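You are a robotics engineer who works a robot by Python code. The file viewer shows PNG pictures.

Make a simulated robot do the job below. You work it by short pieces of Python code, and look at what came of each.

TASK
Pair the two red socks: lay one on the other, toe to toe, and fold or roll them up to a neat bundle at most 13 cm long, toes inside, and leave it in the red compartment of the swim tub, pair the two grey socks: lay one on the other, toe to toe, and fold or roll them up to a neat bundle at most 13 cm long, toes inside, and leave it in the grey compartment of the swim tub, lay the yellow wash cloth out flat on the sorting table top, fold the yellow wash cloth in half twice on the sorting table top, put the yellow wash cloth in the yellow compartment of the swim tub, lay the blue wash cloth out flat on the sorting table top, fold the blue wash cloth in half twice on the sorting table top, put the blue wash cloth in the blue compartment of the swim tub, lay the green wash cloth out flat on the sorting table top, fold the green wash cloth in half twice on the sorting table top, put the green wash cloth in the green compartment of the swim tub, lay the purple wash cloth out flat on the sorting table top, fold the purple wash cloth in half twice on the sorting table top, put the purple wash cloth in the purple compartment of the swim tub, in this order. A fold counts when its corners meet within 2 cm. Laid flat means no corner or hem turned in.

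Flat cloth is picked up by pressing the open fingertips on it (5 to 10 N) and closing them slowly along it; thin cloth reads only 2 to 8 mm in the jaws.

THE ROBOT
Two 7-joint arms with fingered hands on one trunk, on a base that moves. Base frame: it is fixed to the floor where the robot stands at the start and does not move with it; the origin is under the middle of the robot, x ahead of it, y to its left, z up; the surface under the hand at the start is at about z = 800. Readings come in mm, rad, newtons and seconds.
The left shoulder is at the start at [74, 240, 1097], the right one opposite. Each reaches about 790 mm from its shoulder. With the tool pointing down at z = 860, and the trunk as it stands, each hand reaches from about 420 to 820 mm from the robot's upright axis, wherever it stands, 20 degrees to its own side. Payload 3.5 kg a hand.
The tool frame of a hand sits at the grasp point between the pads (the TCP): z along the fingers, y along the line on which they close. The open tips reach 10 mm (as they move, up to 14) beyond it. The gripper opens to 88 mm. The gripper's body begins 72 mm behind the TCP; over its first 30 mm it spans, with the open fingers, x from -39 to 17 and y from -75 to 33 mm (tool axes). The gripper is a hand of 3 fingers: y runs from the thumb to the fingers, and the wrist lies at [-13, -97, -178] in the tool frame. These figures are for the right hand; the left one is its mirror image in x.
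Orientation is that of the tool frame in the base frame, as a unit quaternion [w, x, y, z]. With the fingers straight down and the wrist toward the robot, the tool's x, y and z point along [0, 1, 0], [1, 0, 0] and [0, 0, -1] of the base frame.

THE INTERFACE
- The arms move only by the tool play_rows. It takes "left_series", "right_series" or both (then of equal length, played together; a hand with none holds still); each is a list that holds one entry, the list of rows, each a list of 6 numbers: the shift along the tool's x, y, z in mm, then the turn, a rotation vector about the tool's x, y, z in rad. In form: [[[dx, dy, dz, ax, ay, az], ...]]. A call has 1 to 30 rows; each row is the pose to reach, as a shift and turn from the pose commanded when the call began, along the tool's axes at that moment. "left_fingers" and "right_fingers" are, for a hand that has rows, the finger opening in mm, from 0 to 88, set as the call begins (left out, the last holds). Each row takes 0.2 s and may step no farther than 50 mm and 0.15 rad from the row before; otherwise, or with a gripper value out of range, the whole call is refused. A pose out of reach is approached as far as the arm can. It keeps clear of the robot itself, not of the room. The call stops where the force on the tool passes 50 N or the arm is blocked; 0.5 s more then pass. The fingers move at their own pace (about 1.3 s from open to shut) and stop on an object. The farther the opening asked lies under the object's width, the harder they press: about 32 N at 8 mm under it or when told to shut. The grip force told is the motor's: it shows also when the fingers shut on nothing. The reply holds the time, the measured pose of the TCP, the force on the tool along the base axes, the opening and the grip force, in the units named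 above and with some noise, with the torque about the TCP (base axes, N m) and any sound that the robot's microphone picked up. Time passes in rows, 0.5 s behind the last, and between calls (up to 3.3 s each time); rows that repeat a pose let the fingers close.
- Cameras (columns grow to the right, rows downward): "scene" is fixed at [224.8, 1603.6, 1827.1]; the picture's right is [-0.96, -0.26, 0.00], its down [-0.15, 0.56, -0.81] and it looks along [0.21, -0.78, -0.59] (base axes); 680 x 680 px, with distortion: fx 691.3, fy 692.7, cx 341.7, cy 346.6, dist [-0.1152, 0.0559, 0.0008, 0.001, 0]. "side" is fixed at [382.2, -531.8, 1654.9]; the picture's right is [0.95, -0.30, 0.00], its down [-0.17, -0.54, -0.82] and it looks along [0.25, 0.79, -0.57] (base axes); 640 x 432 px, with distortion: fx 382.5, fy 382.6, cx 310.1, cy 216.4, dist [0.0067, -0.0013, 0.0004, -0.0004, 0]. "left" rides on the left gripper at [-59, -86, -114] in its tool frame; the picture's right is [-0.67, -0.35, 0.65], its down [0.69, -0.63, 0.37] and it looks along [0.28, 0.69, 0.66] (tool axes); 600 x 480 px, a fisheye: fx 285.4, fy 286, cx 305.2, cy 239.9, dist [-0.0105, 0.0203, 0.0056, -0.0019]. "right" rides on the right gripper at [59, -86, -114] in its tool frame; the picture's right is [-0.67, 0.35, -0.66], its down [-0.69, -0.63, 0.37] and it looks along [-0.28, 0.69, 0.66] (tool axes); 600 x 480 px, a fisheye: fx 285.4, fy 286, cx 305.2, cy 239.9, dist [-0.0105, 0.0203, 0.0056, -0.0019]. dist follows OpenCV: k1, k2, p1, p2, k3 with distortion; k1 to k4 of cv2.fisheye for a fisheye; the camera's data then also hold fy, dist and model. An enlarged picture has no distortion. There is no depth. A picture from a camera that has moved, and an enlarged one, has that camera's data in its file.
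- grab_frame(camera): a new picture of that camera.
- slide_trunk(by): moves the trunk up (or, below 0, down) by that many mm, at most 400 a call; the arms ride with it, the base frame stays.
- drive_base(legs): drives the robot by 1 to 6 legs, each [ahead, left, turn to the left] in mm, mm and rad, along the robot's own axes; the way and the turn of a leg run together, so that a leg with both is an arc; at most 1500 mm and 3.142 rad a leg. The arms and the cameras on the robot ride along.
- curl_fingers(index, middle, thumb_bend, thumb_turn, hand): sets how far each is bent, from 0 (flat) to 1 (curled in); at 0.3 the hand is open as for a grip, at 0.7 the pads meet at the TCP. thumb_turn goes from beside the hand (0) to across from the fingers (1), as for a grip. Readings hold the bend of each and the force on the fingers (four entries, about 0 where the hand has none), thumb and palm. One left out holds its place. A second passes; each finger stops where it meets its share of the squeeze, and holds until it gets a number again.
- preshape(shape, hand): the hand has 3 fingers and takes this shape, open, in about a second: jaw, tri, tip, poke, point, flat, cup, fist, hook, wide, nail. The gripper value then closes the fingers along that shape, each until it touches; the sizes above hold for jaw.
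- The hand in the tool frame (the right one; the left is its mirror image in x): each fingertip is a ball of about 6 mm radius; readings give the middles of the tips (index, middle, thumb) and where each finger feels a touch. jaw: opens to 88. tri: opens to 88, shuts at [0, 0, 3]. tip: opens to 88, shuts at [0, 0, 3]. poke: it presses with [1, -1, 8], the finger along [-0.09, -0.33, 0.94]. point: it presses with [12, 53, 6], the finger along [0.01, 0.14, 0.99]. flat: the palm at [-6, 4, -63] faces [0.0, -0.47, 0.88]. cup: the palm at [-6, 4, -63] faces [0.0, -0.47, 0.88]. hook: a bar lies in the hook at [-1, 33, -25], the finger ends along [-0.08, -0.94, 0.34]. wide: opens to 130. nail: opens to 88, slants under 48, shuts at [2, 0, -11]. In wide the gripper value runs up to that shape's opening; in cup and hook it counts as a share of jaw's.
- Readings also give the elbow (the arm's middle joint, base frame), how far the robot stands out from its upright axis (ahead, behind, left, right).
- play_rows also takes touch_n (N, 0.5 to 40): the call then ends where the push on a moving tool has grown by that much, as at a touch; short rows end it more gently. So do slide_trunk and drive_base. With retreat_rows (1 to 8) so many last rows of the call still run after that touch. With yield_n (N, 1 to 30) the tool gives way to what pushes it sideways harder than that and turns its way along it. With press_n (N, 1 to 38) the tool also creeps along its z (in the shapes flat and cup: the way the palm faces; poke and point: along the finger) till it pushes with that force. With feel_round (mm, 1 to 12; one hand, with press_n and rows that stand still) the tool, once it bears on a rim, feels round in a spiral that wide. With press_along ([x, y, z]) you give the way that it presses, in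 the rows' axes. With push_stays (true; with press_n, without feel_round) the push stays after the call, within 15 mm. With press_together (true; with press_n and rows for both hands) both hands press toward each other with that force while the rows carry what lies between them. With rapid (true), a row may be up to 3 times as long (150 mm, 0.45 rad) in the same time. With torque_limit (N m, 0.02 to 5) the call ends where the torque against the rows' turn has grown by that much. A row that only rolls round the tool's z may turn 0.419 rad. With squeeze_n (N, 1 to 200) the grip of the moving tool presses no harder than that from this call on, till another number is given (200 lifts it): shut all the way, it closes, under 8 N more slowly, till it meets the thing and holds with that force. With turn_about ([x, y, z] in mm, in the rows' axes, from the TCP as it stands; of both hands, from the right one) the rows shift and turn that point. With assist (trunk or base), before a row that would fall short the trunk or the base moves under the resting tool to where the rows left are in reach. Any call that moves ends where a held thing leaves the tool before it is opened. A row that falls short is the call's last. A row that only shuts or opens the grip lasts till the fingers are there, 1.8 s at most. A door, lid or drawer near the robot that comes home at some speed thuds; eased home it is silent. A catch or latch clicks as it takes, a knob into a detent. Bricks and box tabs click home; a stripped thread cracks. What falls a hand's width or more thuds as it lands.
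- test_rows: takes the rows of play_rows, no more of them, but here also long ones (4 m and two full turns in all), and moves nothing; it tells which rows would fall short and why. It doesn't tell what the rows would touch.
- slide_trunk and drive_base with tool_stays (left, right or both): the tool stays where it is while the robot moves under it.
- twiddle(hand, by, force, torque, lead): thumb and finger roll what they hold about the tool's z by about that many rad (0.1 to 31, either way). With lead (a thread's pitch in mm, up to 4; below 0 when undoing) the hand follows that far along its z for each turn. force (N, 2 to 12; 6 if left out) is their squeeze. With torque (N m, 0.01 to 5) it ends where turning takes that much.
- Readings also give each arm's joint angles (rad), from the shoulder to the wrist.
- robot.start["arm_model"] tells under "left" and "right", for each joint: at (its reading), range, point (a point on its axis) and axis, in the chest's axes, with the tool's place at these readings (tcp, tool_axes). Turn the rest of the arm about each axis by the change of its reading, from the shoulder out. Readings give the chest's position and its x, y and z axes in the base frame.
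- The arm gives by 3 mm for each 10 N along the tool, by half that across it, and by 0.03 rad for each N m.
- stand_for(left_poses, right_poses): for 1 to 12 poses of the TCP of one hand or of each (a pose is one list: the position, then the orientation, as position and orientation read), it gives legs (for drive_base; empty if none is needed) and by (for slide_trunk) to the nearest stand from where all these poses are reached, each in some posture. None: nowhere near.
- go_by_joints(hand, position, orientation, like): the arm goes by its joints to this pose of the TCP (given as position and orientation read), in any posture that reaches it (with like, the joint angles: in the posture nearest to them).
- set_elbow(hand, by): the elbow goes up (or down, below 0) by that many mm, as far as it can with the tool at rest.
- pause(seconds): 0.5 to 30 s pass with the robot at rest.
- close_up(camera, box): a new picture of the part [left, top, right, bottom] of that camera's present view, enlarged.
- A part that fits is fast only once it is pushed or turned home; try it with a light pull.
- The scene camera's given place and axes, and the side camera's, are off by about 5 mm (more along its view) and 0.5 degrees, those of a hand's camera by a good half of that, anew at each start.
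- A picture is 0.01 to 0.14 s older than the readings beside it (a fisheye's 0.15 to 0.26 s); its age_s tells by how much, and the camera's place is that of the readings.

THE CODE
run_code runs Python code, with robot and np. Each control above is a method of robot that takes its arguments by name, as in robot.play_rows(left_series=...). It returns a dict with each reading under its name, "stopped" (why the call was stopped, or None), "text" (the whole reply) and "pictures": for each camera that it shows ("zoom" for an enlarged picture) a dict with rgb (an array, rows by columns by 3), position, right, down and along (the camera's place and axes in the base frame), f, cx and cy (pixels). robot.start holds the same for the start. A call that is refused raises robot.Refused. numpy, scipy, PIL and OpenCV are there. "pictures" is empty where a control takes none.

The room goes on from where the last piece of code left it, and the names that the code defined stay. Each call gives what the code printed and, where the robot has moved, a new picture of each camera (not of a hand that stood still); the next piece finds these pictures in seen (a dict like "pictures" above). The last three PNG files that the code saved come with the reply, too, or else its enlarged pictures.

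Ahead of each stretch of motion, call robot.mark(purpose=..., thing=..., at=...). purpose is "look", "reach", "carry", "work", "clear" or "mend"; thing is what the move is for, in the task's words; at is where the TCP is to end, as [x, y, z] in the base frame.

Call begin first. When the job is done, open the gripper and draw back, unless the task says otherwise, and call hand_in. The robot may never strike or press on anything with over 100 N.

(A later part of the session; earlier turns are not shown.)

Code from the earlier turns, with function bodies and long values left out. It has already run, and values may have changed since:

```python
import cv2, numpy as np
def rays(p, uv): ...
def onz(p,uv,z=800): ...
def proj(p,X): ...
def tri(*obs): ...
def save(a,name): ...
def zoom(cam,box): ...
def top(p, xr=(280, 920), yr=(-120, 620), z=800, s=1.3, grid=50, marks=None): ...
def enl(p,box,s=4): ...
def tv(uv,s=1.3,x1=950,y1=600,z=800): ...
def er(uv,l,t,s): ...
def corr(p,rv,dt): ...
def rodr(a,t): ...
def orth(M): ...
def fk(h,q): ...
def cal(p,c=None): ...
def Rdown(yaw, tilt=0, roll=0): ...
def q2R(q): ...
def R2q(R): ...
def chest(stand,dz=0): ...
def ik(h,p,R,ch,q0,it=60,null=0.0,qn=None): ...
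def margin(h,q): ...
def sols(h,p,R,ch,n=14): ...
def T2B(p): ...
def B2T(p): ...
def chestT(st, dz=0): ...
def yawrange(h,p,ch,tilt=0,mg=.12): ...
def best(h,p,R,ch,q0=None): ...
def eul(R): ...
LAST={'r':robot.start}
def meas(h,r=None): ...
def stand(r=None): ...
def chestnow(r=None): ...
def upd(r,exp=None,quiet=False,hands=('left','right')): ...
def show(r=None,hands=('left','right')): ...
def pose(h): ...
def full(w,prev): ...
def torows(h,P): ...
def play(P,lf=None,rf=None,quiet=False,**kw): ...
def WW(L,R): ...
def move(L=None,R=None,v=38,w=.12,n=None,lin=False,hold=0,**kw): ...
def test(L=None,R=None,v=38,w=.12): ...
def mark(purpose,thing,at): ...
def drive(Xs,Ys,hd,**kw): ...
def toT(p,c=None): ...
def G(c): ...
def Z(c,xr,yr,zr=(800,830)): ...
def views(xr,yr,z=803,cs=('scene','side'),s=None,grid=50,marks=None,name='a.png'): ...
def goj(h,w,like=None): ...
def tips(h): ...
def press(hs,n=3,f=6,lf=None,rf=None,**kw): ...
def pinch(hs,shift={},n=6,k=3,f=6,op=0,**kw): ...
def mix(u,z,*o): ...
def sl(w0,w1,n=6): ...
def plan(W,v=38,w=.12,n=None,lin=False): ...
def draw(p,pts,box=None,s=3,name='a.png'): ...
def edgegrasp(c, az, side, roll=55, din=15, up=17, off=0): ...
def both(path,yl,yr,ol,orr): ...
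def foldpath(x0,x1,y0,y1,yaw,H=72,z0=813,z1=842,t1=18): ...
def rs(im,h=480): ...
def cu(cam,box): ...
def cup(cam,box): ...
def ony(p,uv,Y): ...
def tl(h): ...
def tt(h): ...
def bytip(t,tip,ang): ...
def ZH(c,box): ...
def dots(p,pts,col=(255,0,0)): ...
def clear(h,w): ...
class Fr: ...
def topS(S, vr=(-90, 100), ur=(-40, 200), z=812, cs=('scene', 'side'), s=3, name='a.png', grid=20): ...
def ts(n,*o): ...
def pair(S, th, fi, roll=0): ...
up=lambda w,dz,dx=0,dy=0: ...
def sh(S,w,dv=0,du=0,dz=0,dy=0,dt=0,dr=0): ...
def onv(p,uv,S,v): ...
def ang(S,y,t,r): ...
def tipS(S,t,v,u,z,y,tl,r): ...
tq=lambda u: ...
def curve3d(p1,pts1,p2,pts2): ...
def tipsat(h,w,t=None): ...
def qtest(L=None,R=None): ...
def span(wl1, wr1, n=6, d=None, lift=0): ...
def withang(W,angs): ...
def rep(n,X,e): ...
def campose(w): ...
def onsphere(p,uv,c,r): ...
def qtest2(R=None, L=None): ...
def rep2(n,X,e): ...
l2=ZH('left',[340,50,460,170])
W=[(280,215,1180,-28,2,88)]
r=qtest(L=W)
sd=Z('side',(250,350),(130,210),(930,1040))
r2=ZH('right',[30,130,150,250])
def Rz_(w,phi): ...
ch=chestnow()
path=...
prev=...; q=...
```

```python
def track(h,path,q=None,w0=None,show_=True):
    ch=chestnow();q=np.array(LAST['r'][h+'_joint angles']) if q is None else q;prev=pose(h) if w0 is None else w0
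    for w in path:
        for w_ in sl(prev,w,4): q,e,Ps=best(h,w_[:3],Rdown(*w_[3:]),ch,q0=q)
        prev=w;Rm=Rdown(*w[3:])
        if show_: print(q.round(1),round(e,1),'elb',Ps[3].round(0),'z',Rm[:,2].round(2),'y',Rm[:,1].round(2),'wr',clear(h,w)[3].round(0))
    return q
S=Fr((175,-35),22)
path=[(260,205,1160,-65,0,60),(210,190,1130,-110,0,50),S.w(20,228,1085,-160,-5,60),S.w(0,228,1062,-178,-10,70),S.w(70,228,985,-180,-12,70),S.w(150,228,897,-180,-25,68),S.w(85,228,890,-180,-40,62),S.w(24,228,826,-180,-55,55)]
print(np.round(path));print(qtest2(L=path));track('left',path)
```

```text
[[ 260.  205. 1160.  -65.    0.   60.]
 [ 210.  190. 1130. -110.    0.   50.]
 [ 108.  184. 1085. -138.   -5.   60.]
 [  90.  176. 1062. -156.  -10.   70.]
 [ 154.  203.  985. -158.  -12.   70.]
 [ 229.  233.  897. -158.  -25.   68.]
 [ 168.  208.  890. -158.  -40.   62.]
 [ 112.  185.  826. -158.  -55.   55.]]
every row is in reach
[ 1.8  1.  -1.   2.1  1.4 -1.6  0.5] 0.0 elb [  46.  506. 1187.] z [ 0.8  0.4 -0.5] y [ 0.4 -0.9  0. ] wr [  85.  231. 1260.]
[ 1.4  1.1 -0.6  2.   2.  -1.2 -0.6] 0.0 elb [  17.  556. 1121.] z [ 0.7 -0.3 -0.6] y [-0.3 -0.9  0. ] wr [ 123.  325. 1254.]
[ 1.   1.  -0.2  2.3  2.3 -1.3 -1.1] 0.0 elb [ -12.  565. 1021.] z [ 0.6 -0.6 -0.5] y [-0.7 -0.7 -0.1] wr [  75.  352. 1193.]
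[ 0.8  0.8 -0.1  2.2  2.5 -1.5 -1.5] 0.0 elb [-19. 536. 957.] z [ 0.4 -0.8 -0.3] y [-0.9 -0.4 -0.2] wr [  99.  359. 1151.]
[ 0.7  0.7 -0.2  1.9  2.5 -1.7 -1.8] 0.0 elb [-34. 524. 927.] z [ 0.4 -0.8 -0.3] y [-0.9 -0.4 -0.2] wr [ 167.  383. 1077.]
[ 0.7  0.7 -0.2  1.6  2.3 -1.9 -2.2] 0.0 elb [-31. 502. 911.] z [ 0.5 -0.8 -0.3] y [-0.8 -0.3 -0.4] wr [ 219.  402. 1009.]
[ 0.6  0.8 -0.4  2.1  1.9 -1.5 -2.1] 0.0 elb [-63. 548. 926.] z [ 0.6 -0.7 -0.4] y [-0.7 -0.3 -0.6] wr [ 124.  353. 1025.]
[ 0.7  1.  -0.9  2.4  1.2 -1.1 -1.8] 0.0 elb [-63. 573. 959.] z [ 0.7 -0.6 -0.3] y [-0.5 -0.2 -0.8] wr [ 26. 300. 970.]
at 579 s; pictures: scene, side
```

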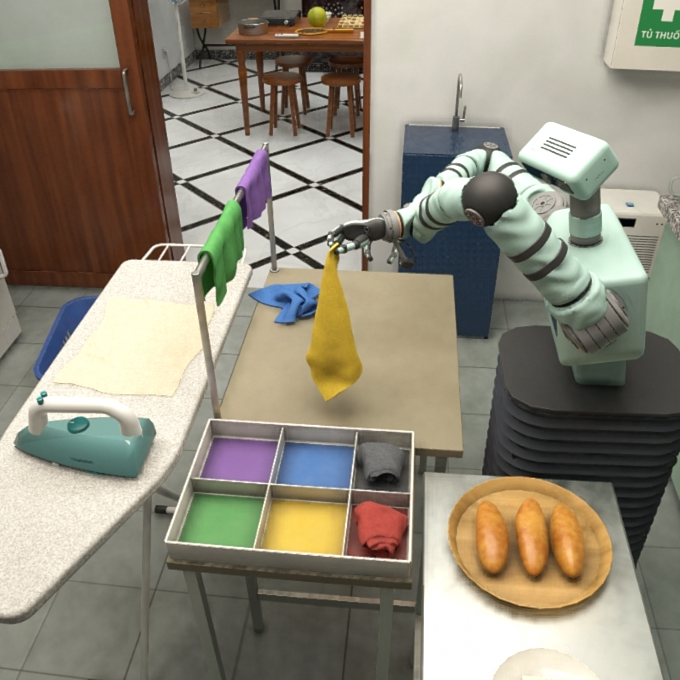

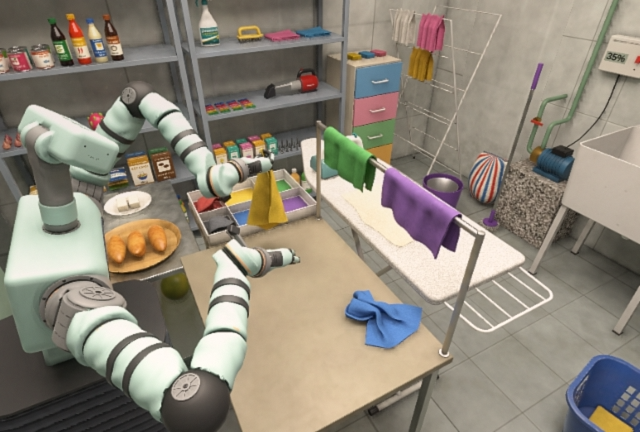

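```python
WL=[(265,208,1172,-58,0,66),(245,200,1160,-95,0,38)]
WR=[(212,0,1010,-5,0,52),(225,50,995,8,0,62)]
r=qtest(L=WL,R=WR);print(r)
if r.startswith('every'):
    mark('mend','yellow wash cloth',WR[-1])
    move(L=WL,R=WR,w=.125,hold=2,rf=30)
    s=Z('scene',(170,330),(90,280),(850,1170));sd=Z('side',(170,330),(90,280),(850,1170))
    save(s['rgb'],'a.png');save(sd['rgb'],'b.png')
```

```text
every row is in reach
t 581.9 stopped: None
  L [ 244.9  199.7 1159.4] [-95.2   0.1  38.2] F [-0.7 -0.4  1.2] open 0.1 grip 32.6 q [ 2.3  1.3 -1.6  1.8  2.3 -0.8 -0.7]
  R [225.8  51.7 996.5] [ 8.1 -0.  62. ] F [-0.5 -0.  -0.2] open 28.1 grip 0.1 q [ 1.2  1.2 -1.   2.   1.4 -0.4  1.5]
  > left joints allow a turn about the tool's z of: [1.571, -0.349] | right joints allow a turn about the tool's z of: [1.92, 0.0]
at 583 s; pictures: scene, right, left, side, a.png, b.png
```

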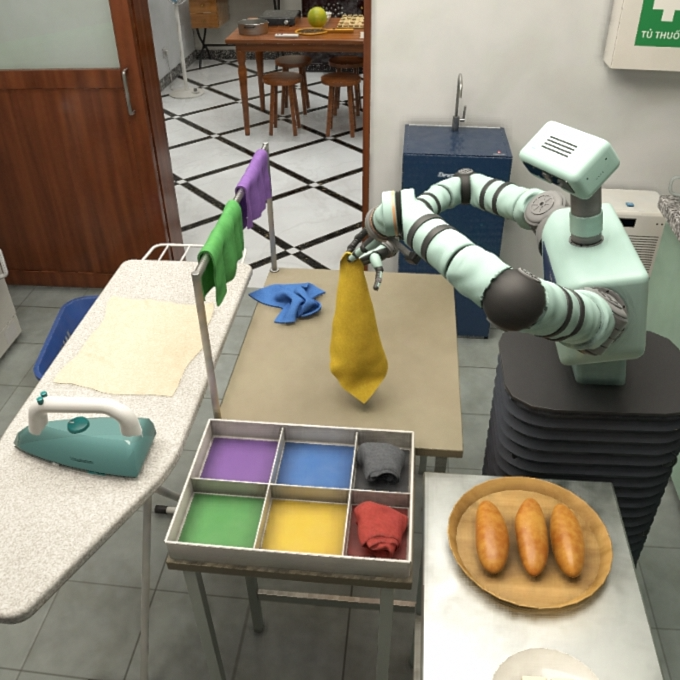

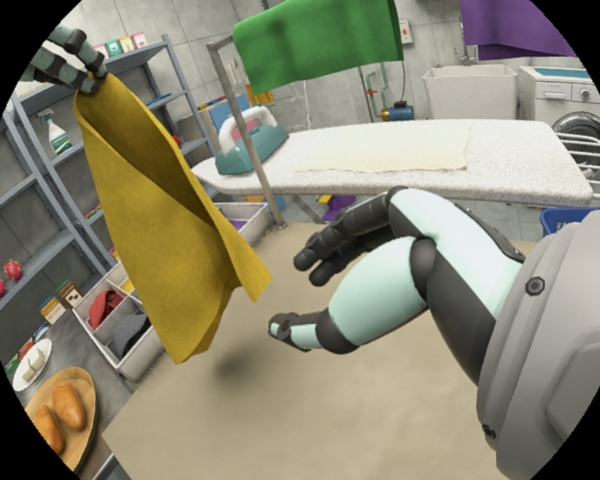

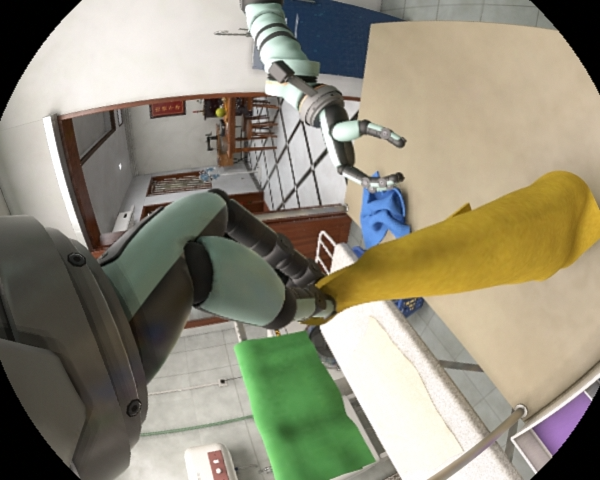

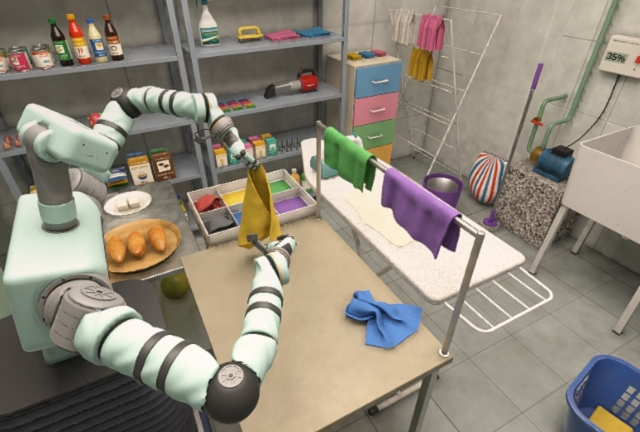

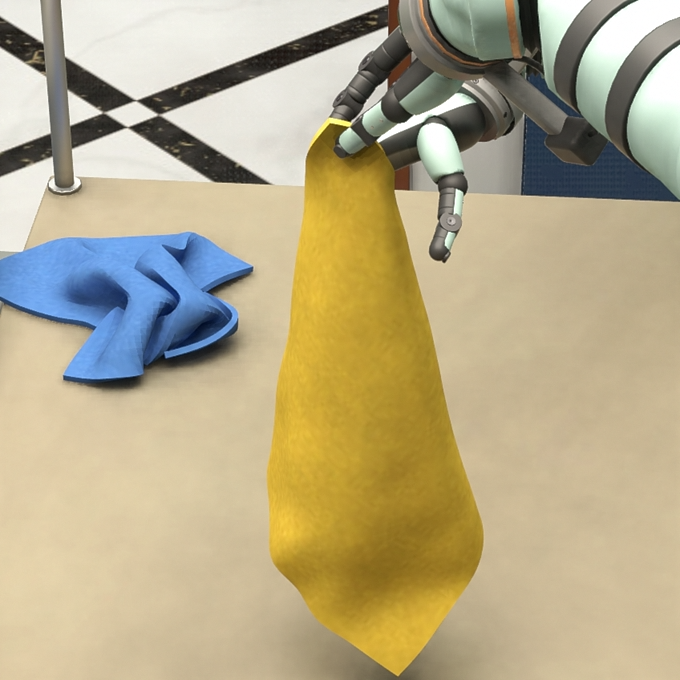

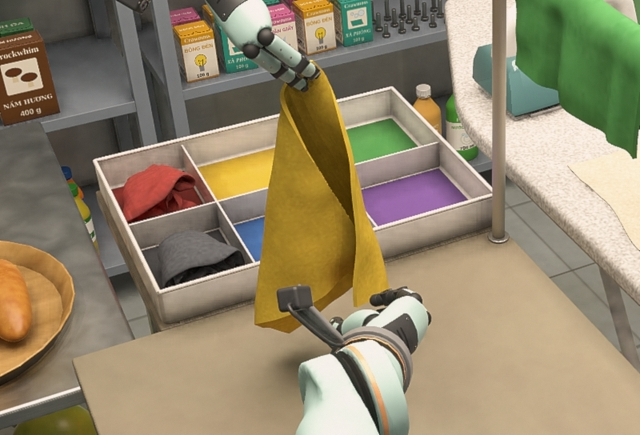

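```python
r2=ZH('right',[170,190,310,330]);l2=ZH('left',[420,160,520,260]);sd=Z('side',(230,300),(120,200),(900,1000))
save(np.concatenate([r2['rgb'],l2['rgb']],1),'a.png');save(sd['rgb'],'b.png')
```

```text
at 585 s; pictures: a.png, b.png
```

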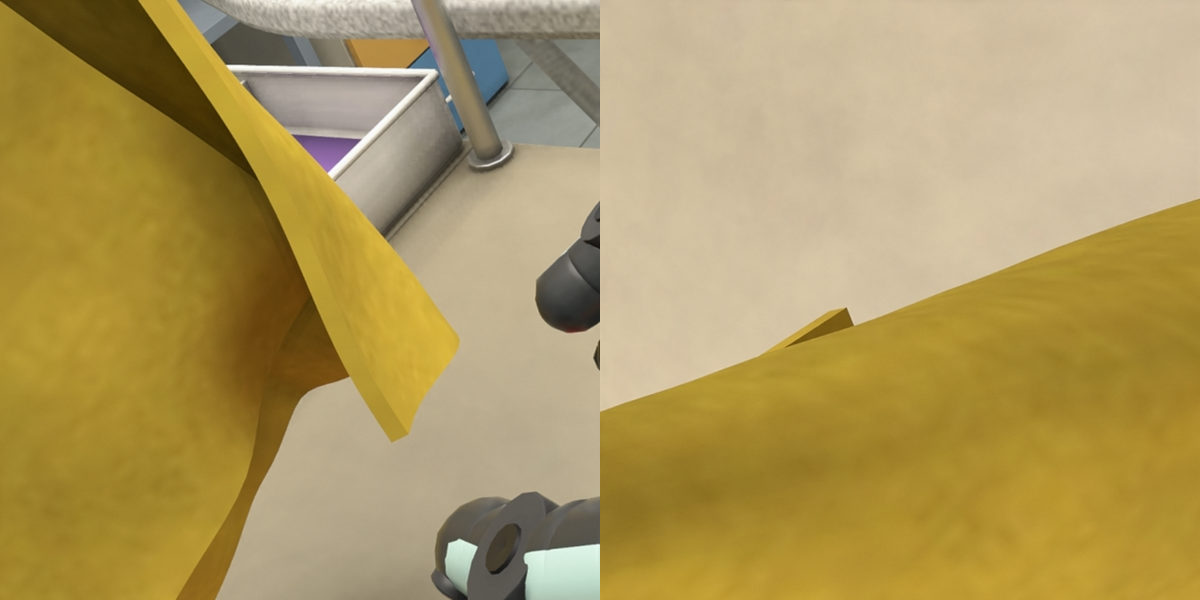

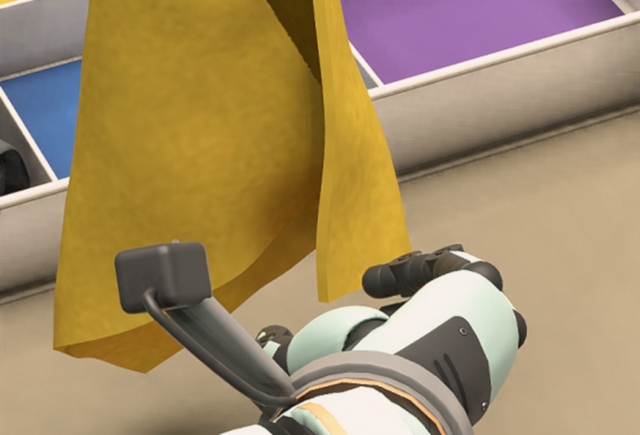

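```python
cR,e=tri((r2,(400,438)),(l2,(248,313)),(sd,(324,301)));print(cR,e)
for X,e,d in curve3d(sd,[(345,295),(362,290)],r2,[(407,433),(420,400),(440,372),(458,345)]): print('hem',X.round(0),e,d)
for X,e,d in curve3d(sd,[(320,250),(326,180),(326,100)],r2,[(400,438),(350,360),(300,250),(240,125),(160,5)]): print('edge',X.round(0),e,d)
print(tri((r2,(255,178)),(sd,(322,88))))
```

```text
[253.  132.  934.4] [1.9, 0.9, 1.5]
hem [257. 123. 944.] 0.0 [417.2 407.1]
hem [266. 128. 939.] 0.0 [428.  388.7]
edge [250. 125. 966.] 0.1 [349.7 359.4]
edge [257. 132. 989.] 0.1 [298.2 246.2]
edge [ 260.  135. 1021.] 0.1 [225.9 103.9]
(array([278.5, 176.6, 988.7]), [6.8, 6.8])
at 585 s; pictures: none, as the robot has not moved
```

```python
W=[(236,98,968,-22,0,63),(252,122,956,-32,0,65),(267,143,949,-33,0,65)]
r=qtest(R=W);print(r);track('right',W)
if r.startswith('every'):
    mark('mend','yellow wash cloth',W[-1])
    move(R=W,v=24,rf=24)
    print(tips('right').round(0))
    r2=ZH('right',[190,180,390,380]);l2=ZH('left',[400,130,540,270])
    save(np.concatenate([r2['rgb'],l2['rgb']],1),'a.png')
```

```text
every row is in reach
[ 0.6  0.3 -0.4  2.2  0.6 -1.5  2. ] 0.0 elb [ -56. -181.  847.] z [ 0.3  0.8 -0.5] y [ 0.9 -0.4  0. ] wr [  84.  -18. 1037.]
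[ 0.6  0.1 -0.5  2.1  0.3 -1.5  2.1] 0.0 elb [ -65. -132.  835.] z [ 0.5  0.8 -0.4] y [ 0.8 -0.5  0. ] wr [  81.   32. 1019.]
[ 0.7  0.1 -0.5  2.   0.2 -1.4  2.2] 0.0 elb [ -55. -119.  841.] z [ 0.5  0.8 -0.4] y [ 0.8 -0.5  0. ] wr [  95.   56. 1012.]
t 588.0 stopped: None
  R [264.9 141.5 949.4] [-32.9  -0.4  64.8] F [ 0.7 -0.  -0.2] open 23.9 grip 0.1 q [ 0.9  0.4 -0.7  2.   0.4 -1.5  2.6]
  > right joints allow a turn about the tool's z of: [0.873, -1.396]
[[283. 136. 952.]
 [278. 132. 940.]
 [250. 154. 948.]]
at 588 s; pictures: scene, right, side, a.png
```

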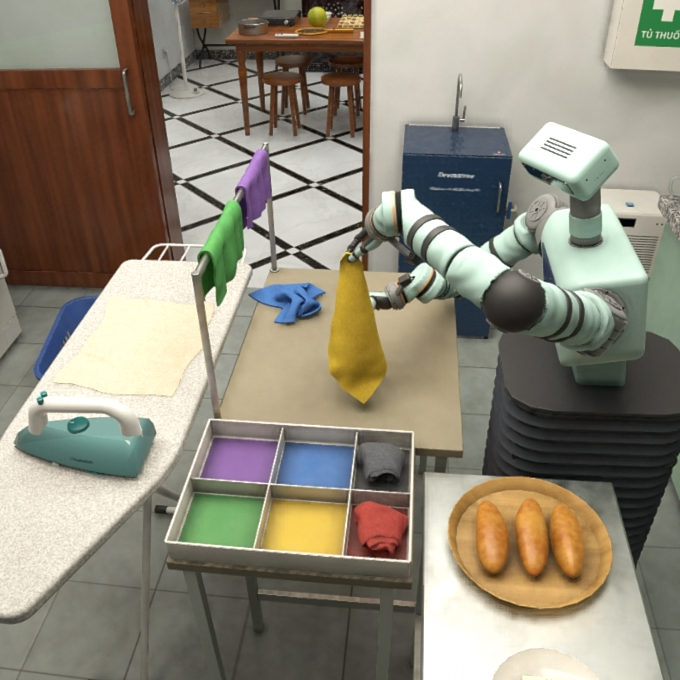

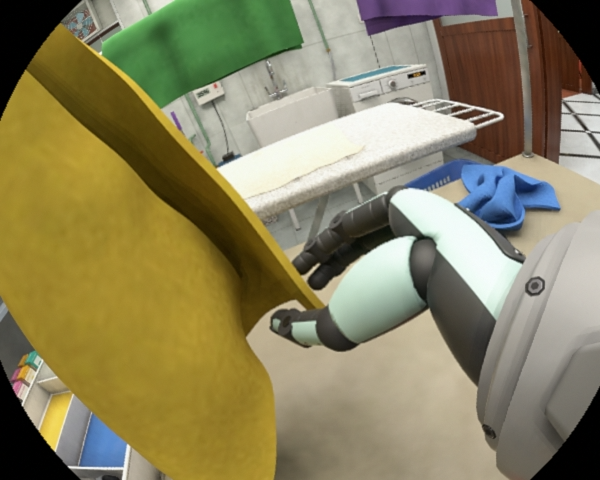

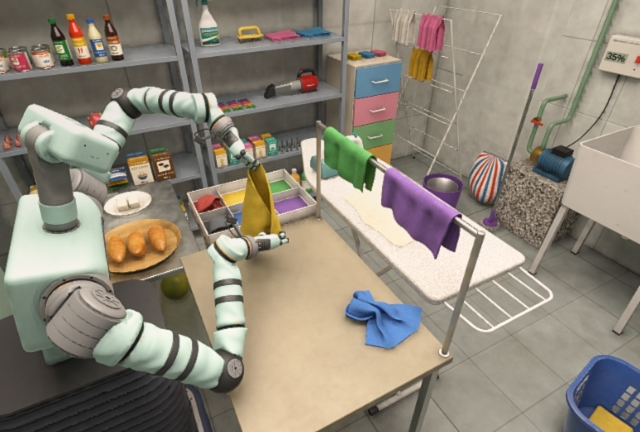

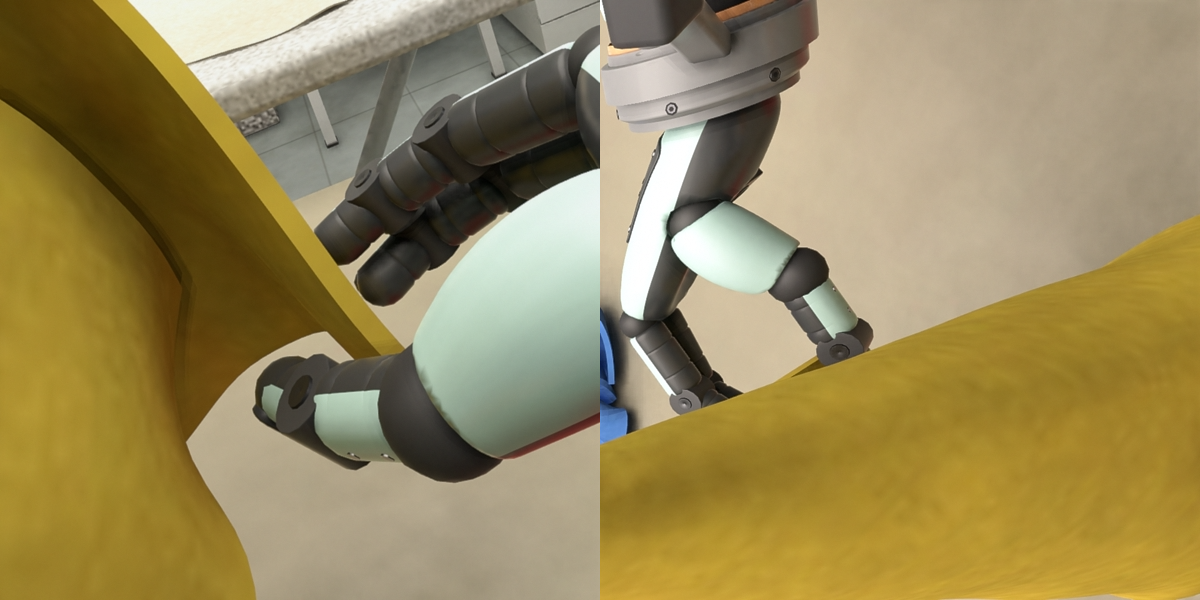

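```python
w=pose('right');w[:3]+=3*Rdown(*w[3:])[:,2];w[2]+=5
move(R=[tuple(w)],n=2,hold=4,rf=0)
print(tt('right'),B2T(LAST['r']['right_elbow']),np.linalg.norm(meas('left')[0]-meas('right')[0]))
S=Fr((185,-45),22)
WL,WR=span(S.w(0,232,1065,-178,-6,70),S.w(0,20,1065,2,-6,0),d=6,lift=10)
WR=withang(WR,[(-15,2,63),(5,4,57),(24,5,47),(35,5,33),(33,2,16),(24,-6,0)])
for a,b in zip(WL,WR): print(a.round(0),b.round(0))
print(qtest(L=WL,R=WR))
r2=ZH('right',[190,180,390,380]);save(r2['rgb'],'a.png')
```

```text
t 589.6 stopped: None
  R [267.8 142.9 953.9] [-32.9  -0.4  64.8] F [ 0.8 -0.3  0.1] open 0.2 grip 32.0 q [ 0.9  0.4 -0.7  2.   0.4 -1.5  2.6]
  > right joints allow a turn about the tool's z of: [0.873, -1.396]
[[ 5.3  4.5  4. ]
 [-9.5  1.8  3.9]
 [-2.8 -9.3  3.9]] [  -1.  -182.1  887.4] 213.57008217444692
[ 217.  203. 1154. -105.    1.   43.] [256. 108. 971. -15.   2.  63.]
[ 191.  203. 1146. -116.    2.   49.] [242.  75. 990.   5.   4.  57.]
[ 166.  199. 1132. -126.    1.   55.] [ 228.   45. 1009.   24.    5.   47.]
[ 142.  193. 1113. -136.   -0.   60.] [ 213.   18. 1028.   35.    5.   33.]
[ 119.  183. 1090. -146.   -3.   65.] [ 196.   -6. 1046.   33.    2.   16.]
[  98.  170. 1065. -156.   -6.   70.] [ 178.  -26. 1065.   24.   -6.    0.]
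every row is in reach
at 591 s; pictures: scene, right, side, a.png
```

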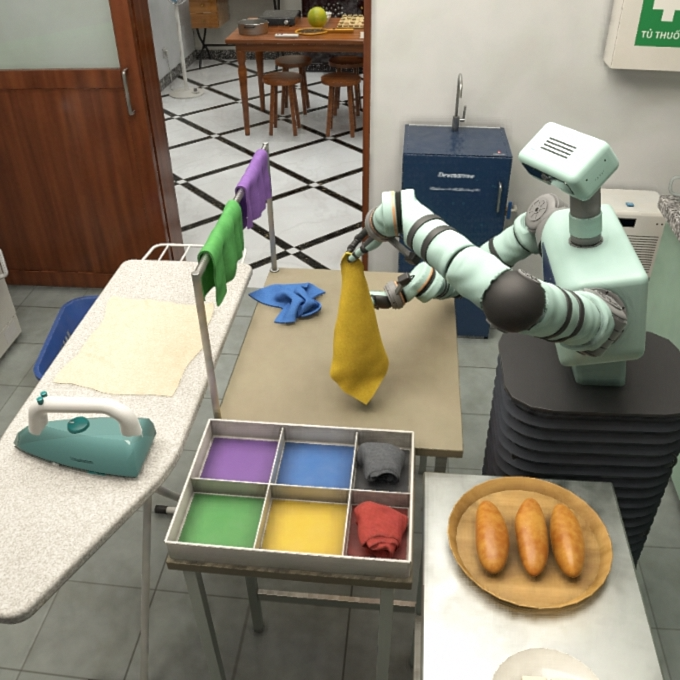

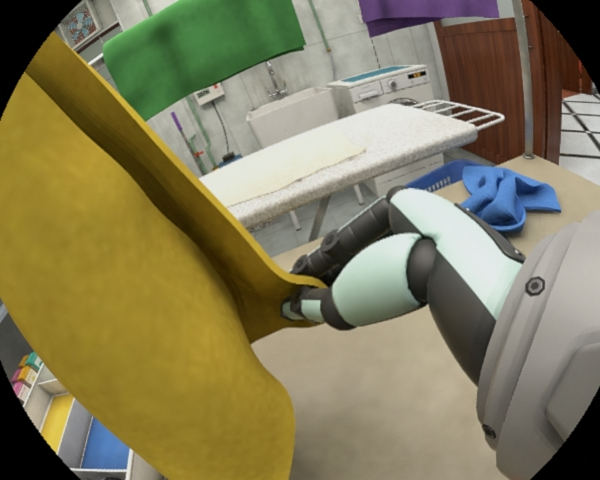

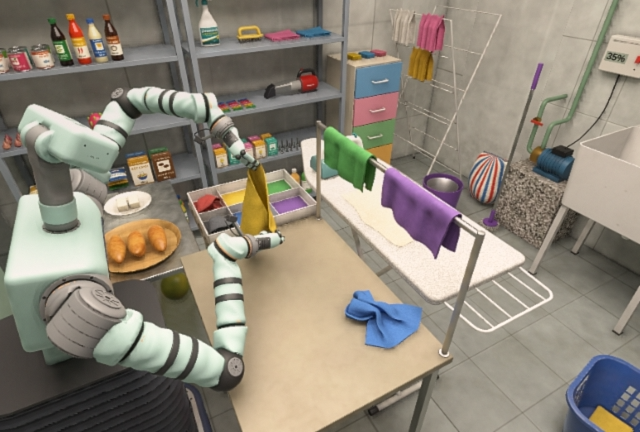

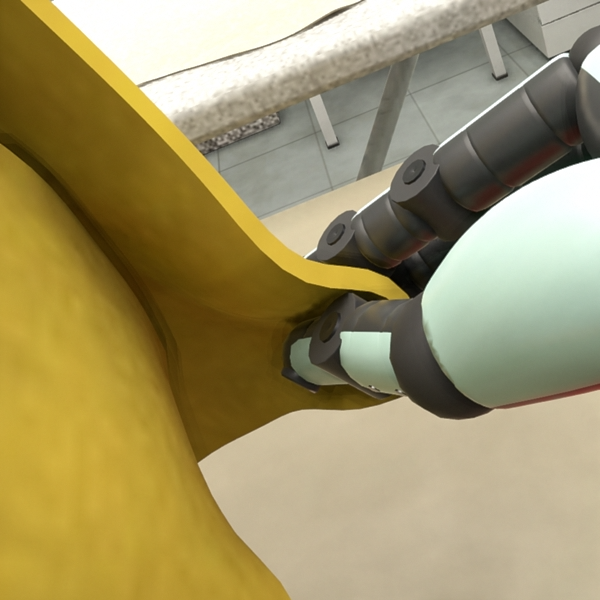

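```python
mark('mend','yellow wash cloth',WR[-1])
move(L=WL,R=WR,w=.125,hold=2)
s=Z('scene',(60,220),(-70,210),(810,1090));sd=Z('side',(60,220),(-70,210),(810,1090))
save(s['rgb'],'a.png');save(sd['rgb'],'b.png')
```

```text
t 595.6 stopped: None
  L [  99.3  169.2 1066.3] [-155.8   -6.    70.3] F [ 0.1  0.5 -0.3] open 0.1 grip 32.4 q [ 1.1  1.2 -0.6  2.2  2.7 -1.1 -2. ]
  R [ 179.6  -27.2 1062.7] [24.  -6.  -0.2] F [-0.6 -0.4 -0.3] open 0.2 grip 31.8 q [ 1.8  1.3 -1.1  2.1  2.  -1.6  1.4]
  > left joints allow a turn about the tool's z of: [1.745, -1.745] | right joints allow a turn about the tool's z of: [1.745, -1.396]
at 597 s; pictures: scene, right, left, side, a.png, b.png
```

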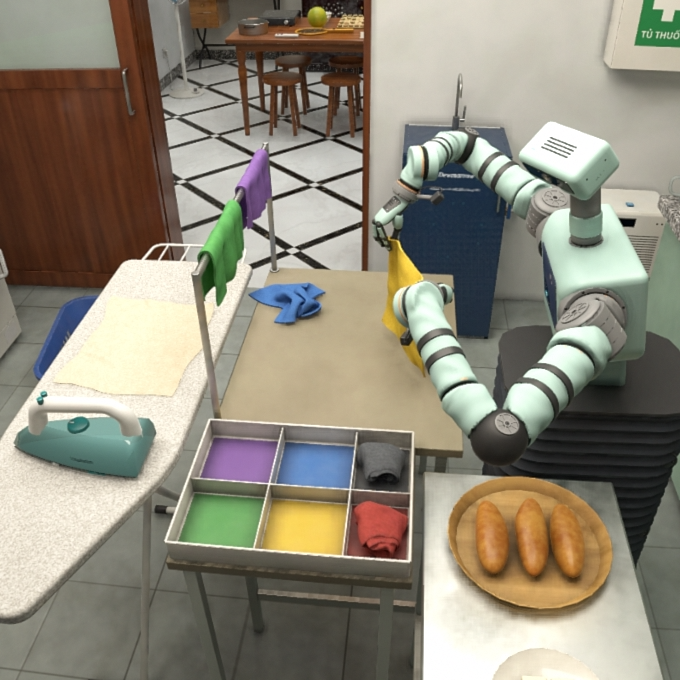

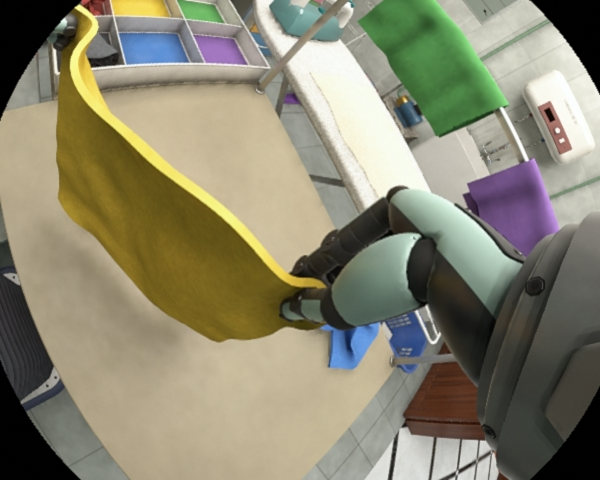

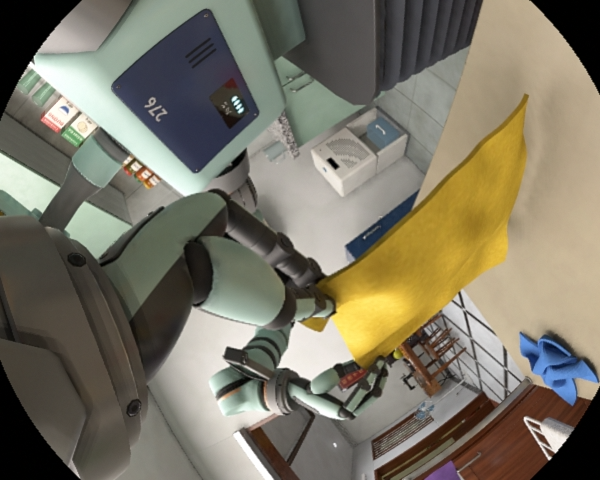

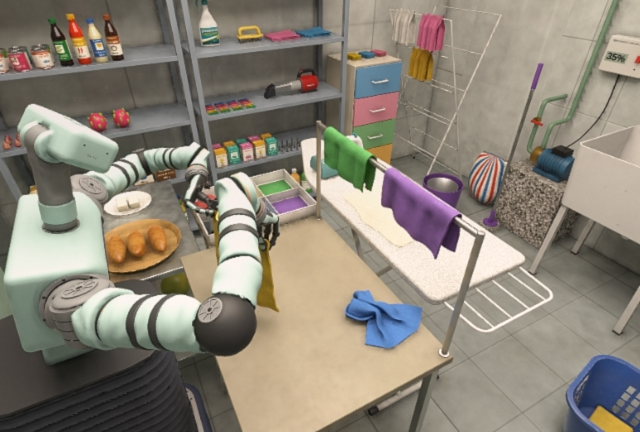

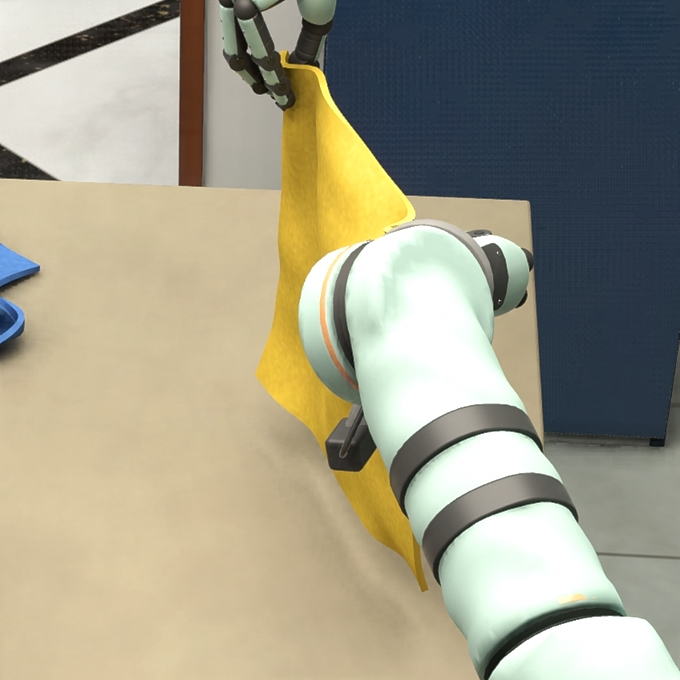

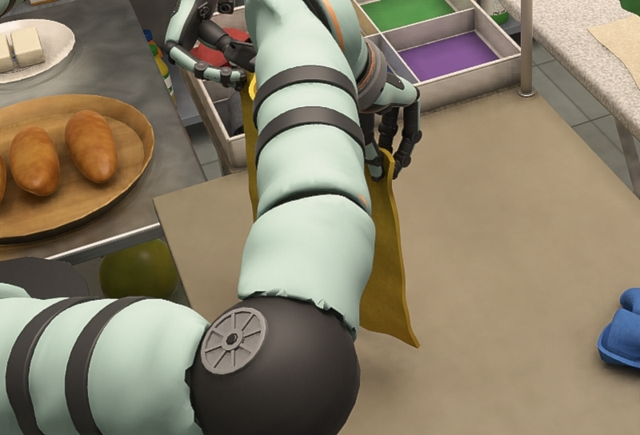

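```python
l=G('left')
rep('BR',*tri((s,(258,374)),(sd,(418,347))));rep('BL',*tri((s,(425,590)),(l,(526,95))))
prof=[(8,1040,-10,2),(38,1017,-14,6),(85,983,-18,2),(132,937,-15,-8),(160,898,-5,-20)]
WL=[S.w(v,235,z+2,-178,t2,72) for v,z,t,t2 in prof];WR=[S.w(v,19,z,2,t,-2) for v,z,t,t2 in prof]
r=qtest(L=WL,R=WR);print(r)
if r.startswith('every'):
    mark('work','yellow wash cloth',WR[-1])
    move(L=WL,R=WR,v=24)
    ps=topS(S,(-30,200),(-30,290),z=803,cs=('scene','side','left','right'),s=2)
```

```text
BR [  2.5  -5.1 837.2] [1.1, 1.1]
BL [-14.7 240.6 839. ] [1.5, 1.5]
every row is in reach
t 599.5 stopped: None
  L [246.2 231.5 899.8] [-156.   -20.1   72.2] F [0.6 0.4 0. ] open 0.1 grip 32.1 q [ 0.9  0.8 -0.5  1.5  2.5 -1.6 -2.4]
  R [324.6  35.  899.2] [24.3 -5.3 -2. ] F [ 0.7  0.5 -1.4] open 0.2 grip 31.8 q [ 1.5  0.8 -1.2  1.5  1.5 -1.3  1.1]
  > left joints allow a turn about the tool's z of: [5.934, -3.665] | right joints allow a turn about the tool's z of: [1.92, -1.396]
at 600 s; pictures: scene, right, left, side, a.png
```

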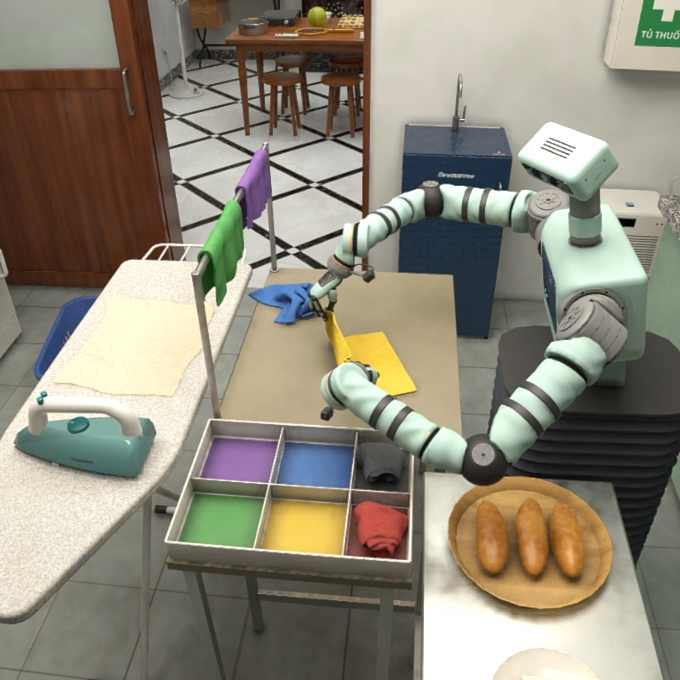

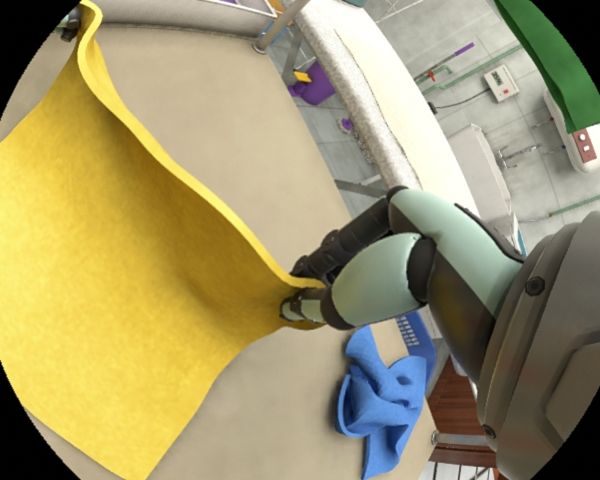

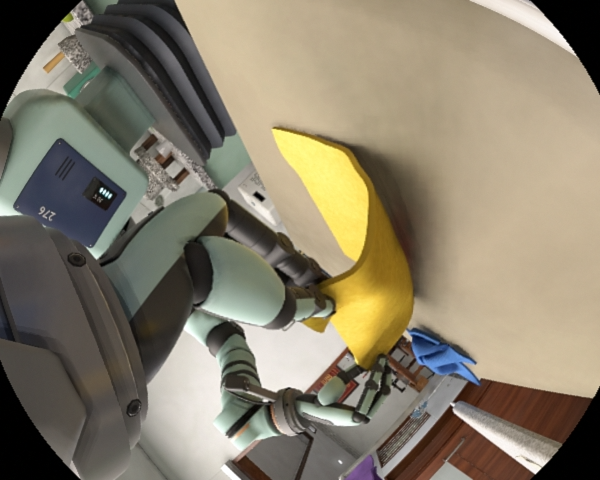

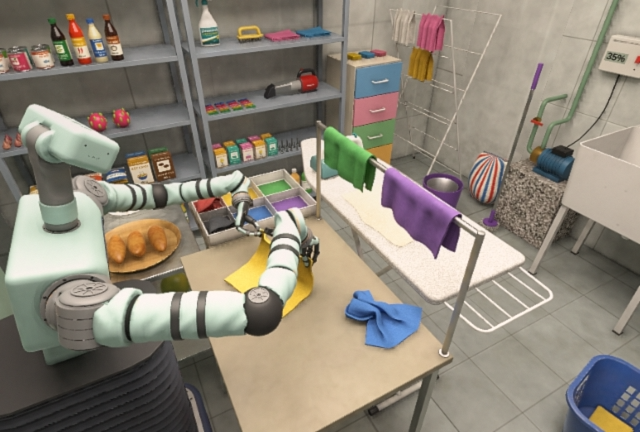

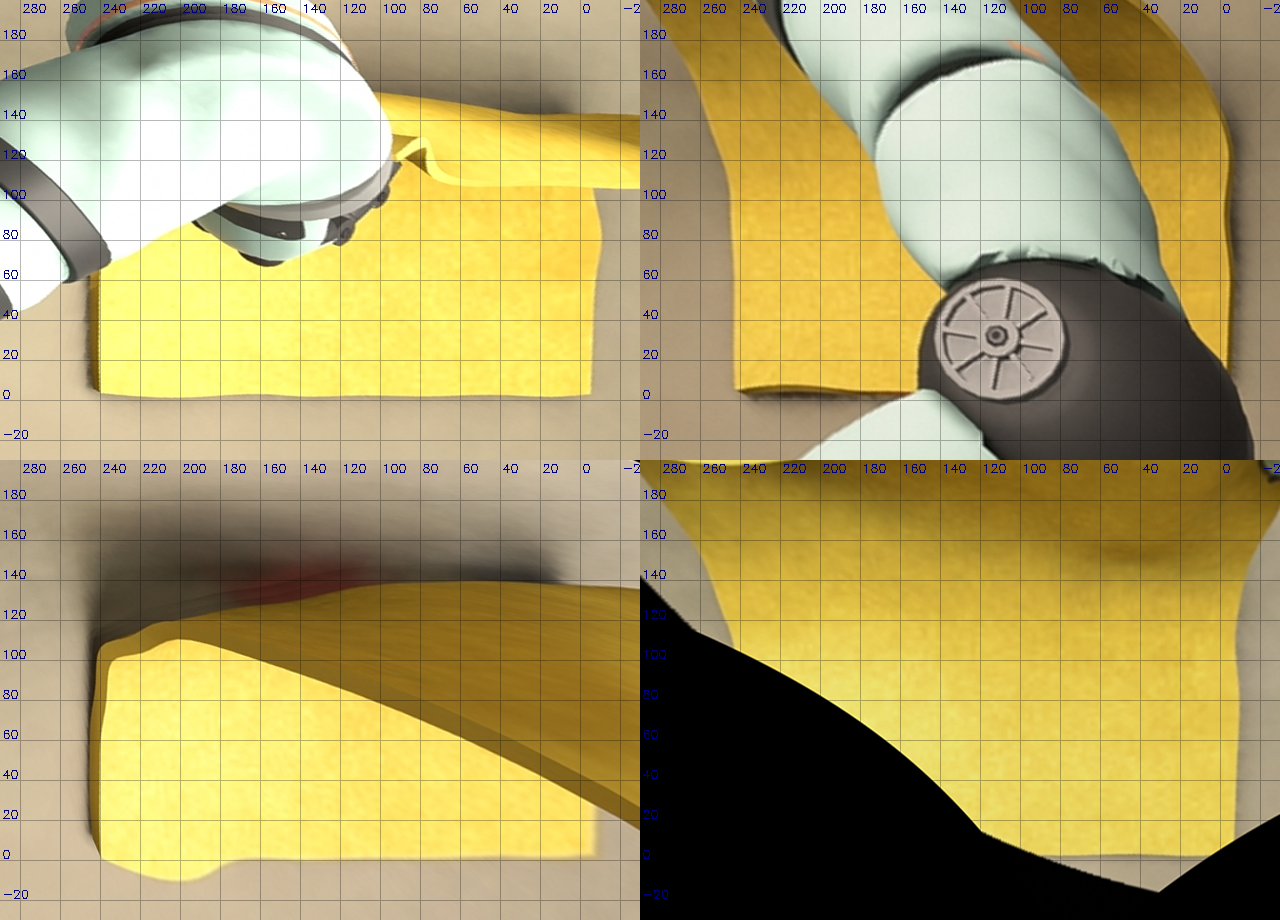

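```python
def vecpose(p,zt,yt):
    zt=np.array(zt,float);zt/=np.linalg.norm(zt);yt=np.array(yt,float);yt-=zt*(yt@zt);yt/=np.linalg.norm(yt)
    return tuple(p[:3])+tuple(eul(np.c_[np.cross(yt,zt),yt,zt]))
def Sv(S,v,u,z): return np.r_[v*S.v+u*S.u,z]
def lflip(v,u,z,t,dip,lean=0):
    w=np.array(vecpose(S.w(v,u,z),Sv(S,np.sin(np.radians(lean)),-np.cos(np.radians(dip)),-np.sin(np.radians(dip))),Sv(S,-np.cos(np.radians(t)),0,-np.sin(np.radians(t)))))
    if w[3]>0:w[3]-=360
    return tuple(w)
WL=[lflip(120,231,899,25,17,5),lflip(86,230,891,33,16,6),lflip(56,230,866,42,15,6),lflip(37,230,841,48,14,6),lflip(29,230,829,50,14,6)]
WR=[S.w(v,13,z,4,t,3) for v,z,t in [(122,898,4),(89,890,15),(60,866,28),(42,841,37),(34,828,40)]]
print(np.round(WL));r=qtest(L=WL,R=WR);print(r);track('left',WL);print(clear('left',WL[-1]))
if r.startswith('every'):
    mark('work','yellow wash cloth',WR[-1])
    move(L=WL,R=WR,v=20,w=.1)
    ps=topS(S,(-30,150),(-30,280),z=807,cs=('scene','side','left','right'),s=2)
```

```text
[[ 210.  214.  899. -161.  -24.   71.]
 [ 179.  200.  891. -162.  -32.   71.]
 [ 151.  189.  866. -165.  -40.   70.]
 [ 133.  182.  841. -167.  -46.   70.]
 [ 126.  179.  829. -168.  -48.   69.]]
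every row is in reach
[ 0.7  0.6 -0.2  1.7  2.4 -1.9 -2.2] 0.0 elb [-35. 497. 901.] z [ 0.4 -0.8 -0.3] y [-0.9 -0.3 -0.4] wr [ 212.  389. 1002.]
[ 0.6  0.7 -0.3  1.9  2.2 -1.8 -2.3] 0.0 elb [-56. 509. 893.] z [ 0.5 -0.8 -0.3] y [-0.8 -0.3 -0.5] wr [ 171.  371. 1002.]
[ 0.6  0.7 -0.3  2.   2.1 -1.6 -2.4] 0.0 elb [-79. 518. 884.] z [ 0.5 -0.8 -0.3] y [-0.7 -0.2 -0.7] wr [134. 354. 984.]
[ 0.5  0.7 -0.4  2.1  1.9 -1.5 -2.5] 0.0 elb [-97. 524. 878.] z [ 0.5 -0.9 -0.2] y [-0.7 -0.2 -0.7] wr [110. 343. 962.]
[ 0.5  0.7 -0.4  2.1  1.8 -1.5 -2.5] 0.0 elb [-103.  529.  879.] z [ 0.5 -0.9 -0.2] y [-0.7 -0.1 -0.7] wr [100. 339. 952.]
('body low', array([ 81.4, 244.5, 811.2]), 'wrist', array([ 99.9, 338.7, 952. ]), 'cam', array([165.3, 318.2, 883.5]))
t 602.9 stopped: None
  L [125.2 175.  828.7] [-167.8  -48.    68.9] F [-0.4 -0.2  0.2] open 0.1 grip 32.1 q [ 0.5  0.8 -0.5  2.1  1.8 -1.4 -2.5]
  R [210.7 -21.5 827.3] [26.3 39.7  2.9] F [-1.2  0.2 -0.1] open 0.2 grip 32.0 q [ 0.5  1.  -0.8  2.2 -0.2 -0.7  1.5]
  > left joints allow a turn about the tool's z of: [4.887, -6.283] | right joints allow a turn about the tool's z of: [1.571, -4.712]
at 603 s; pictures: scene, right, left, side, a.png
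```

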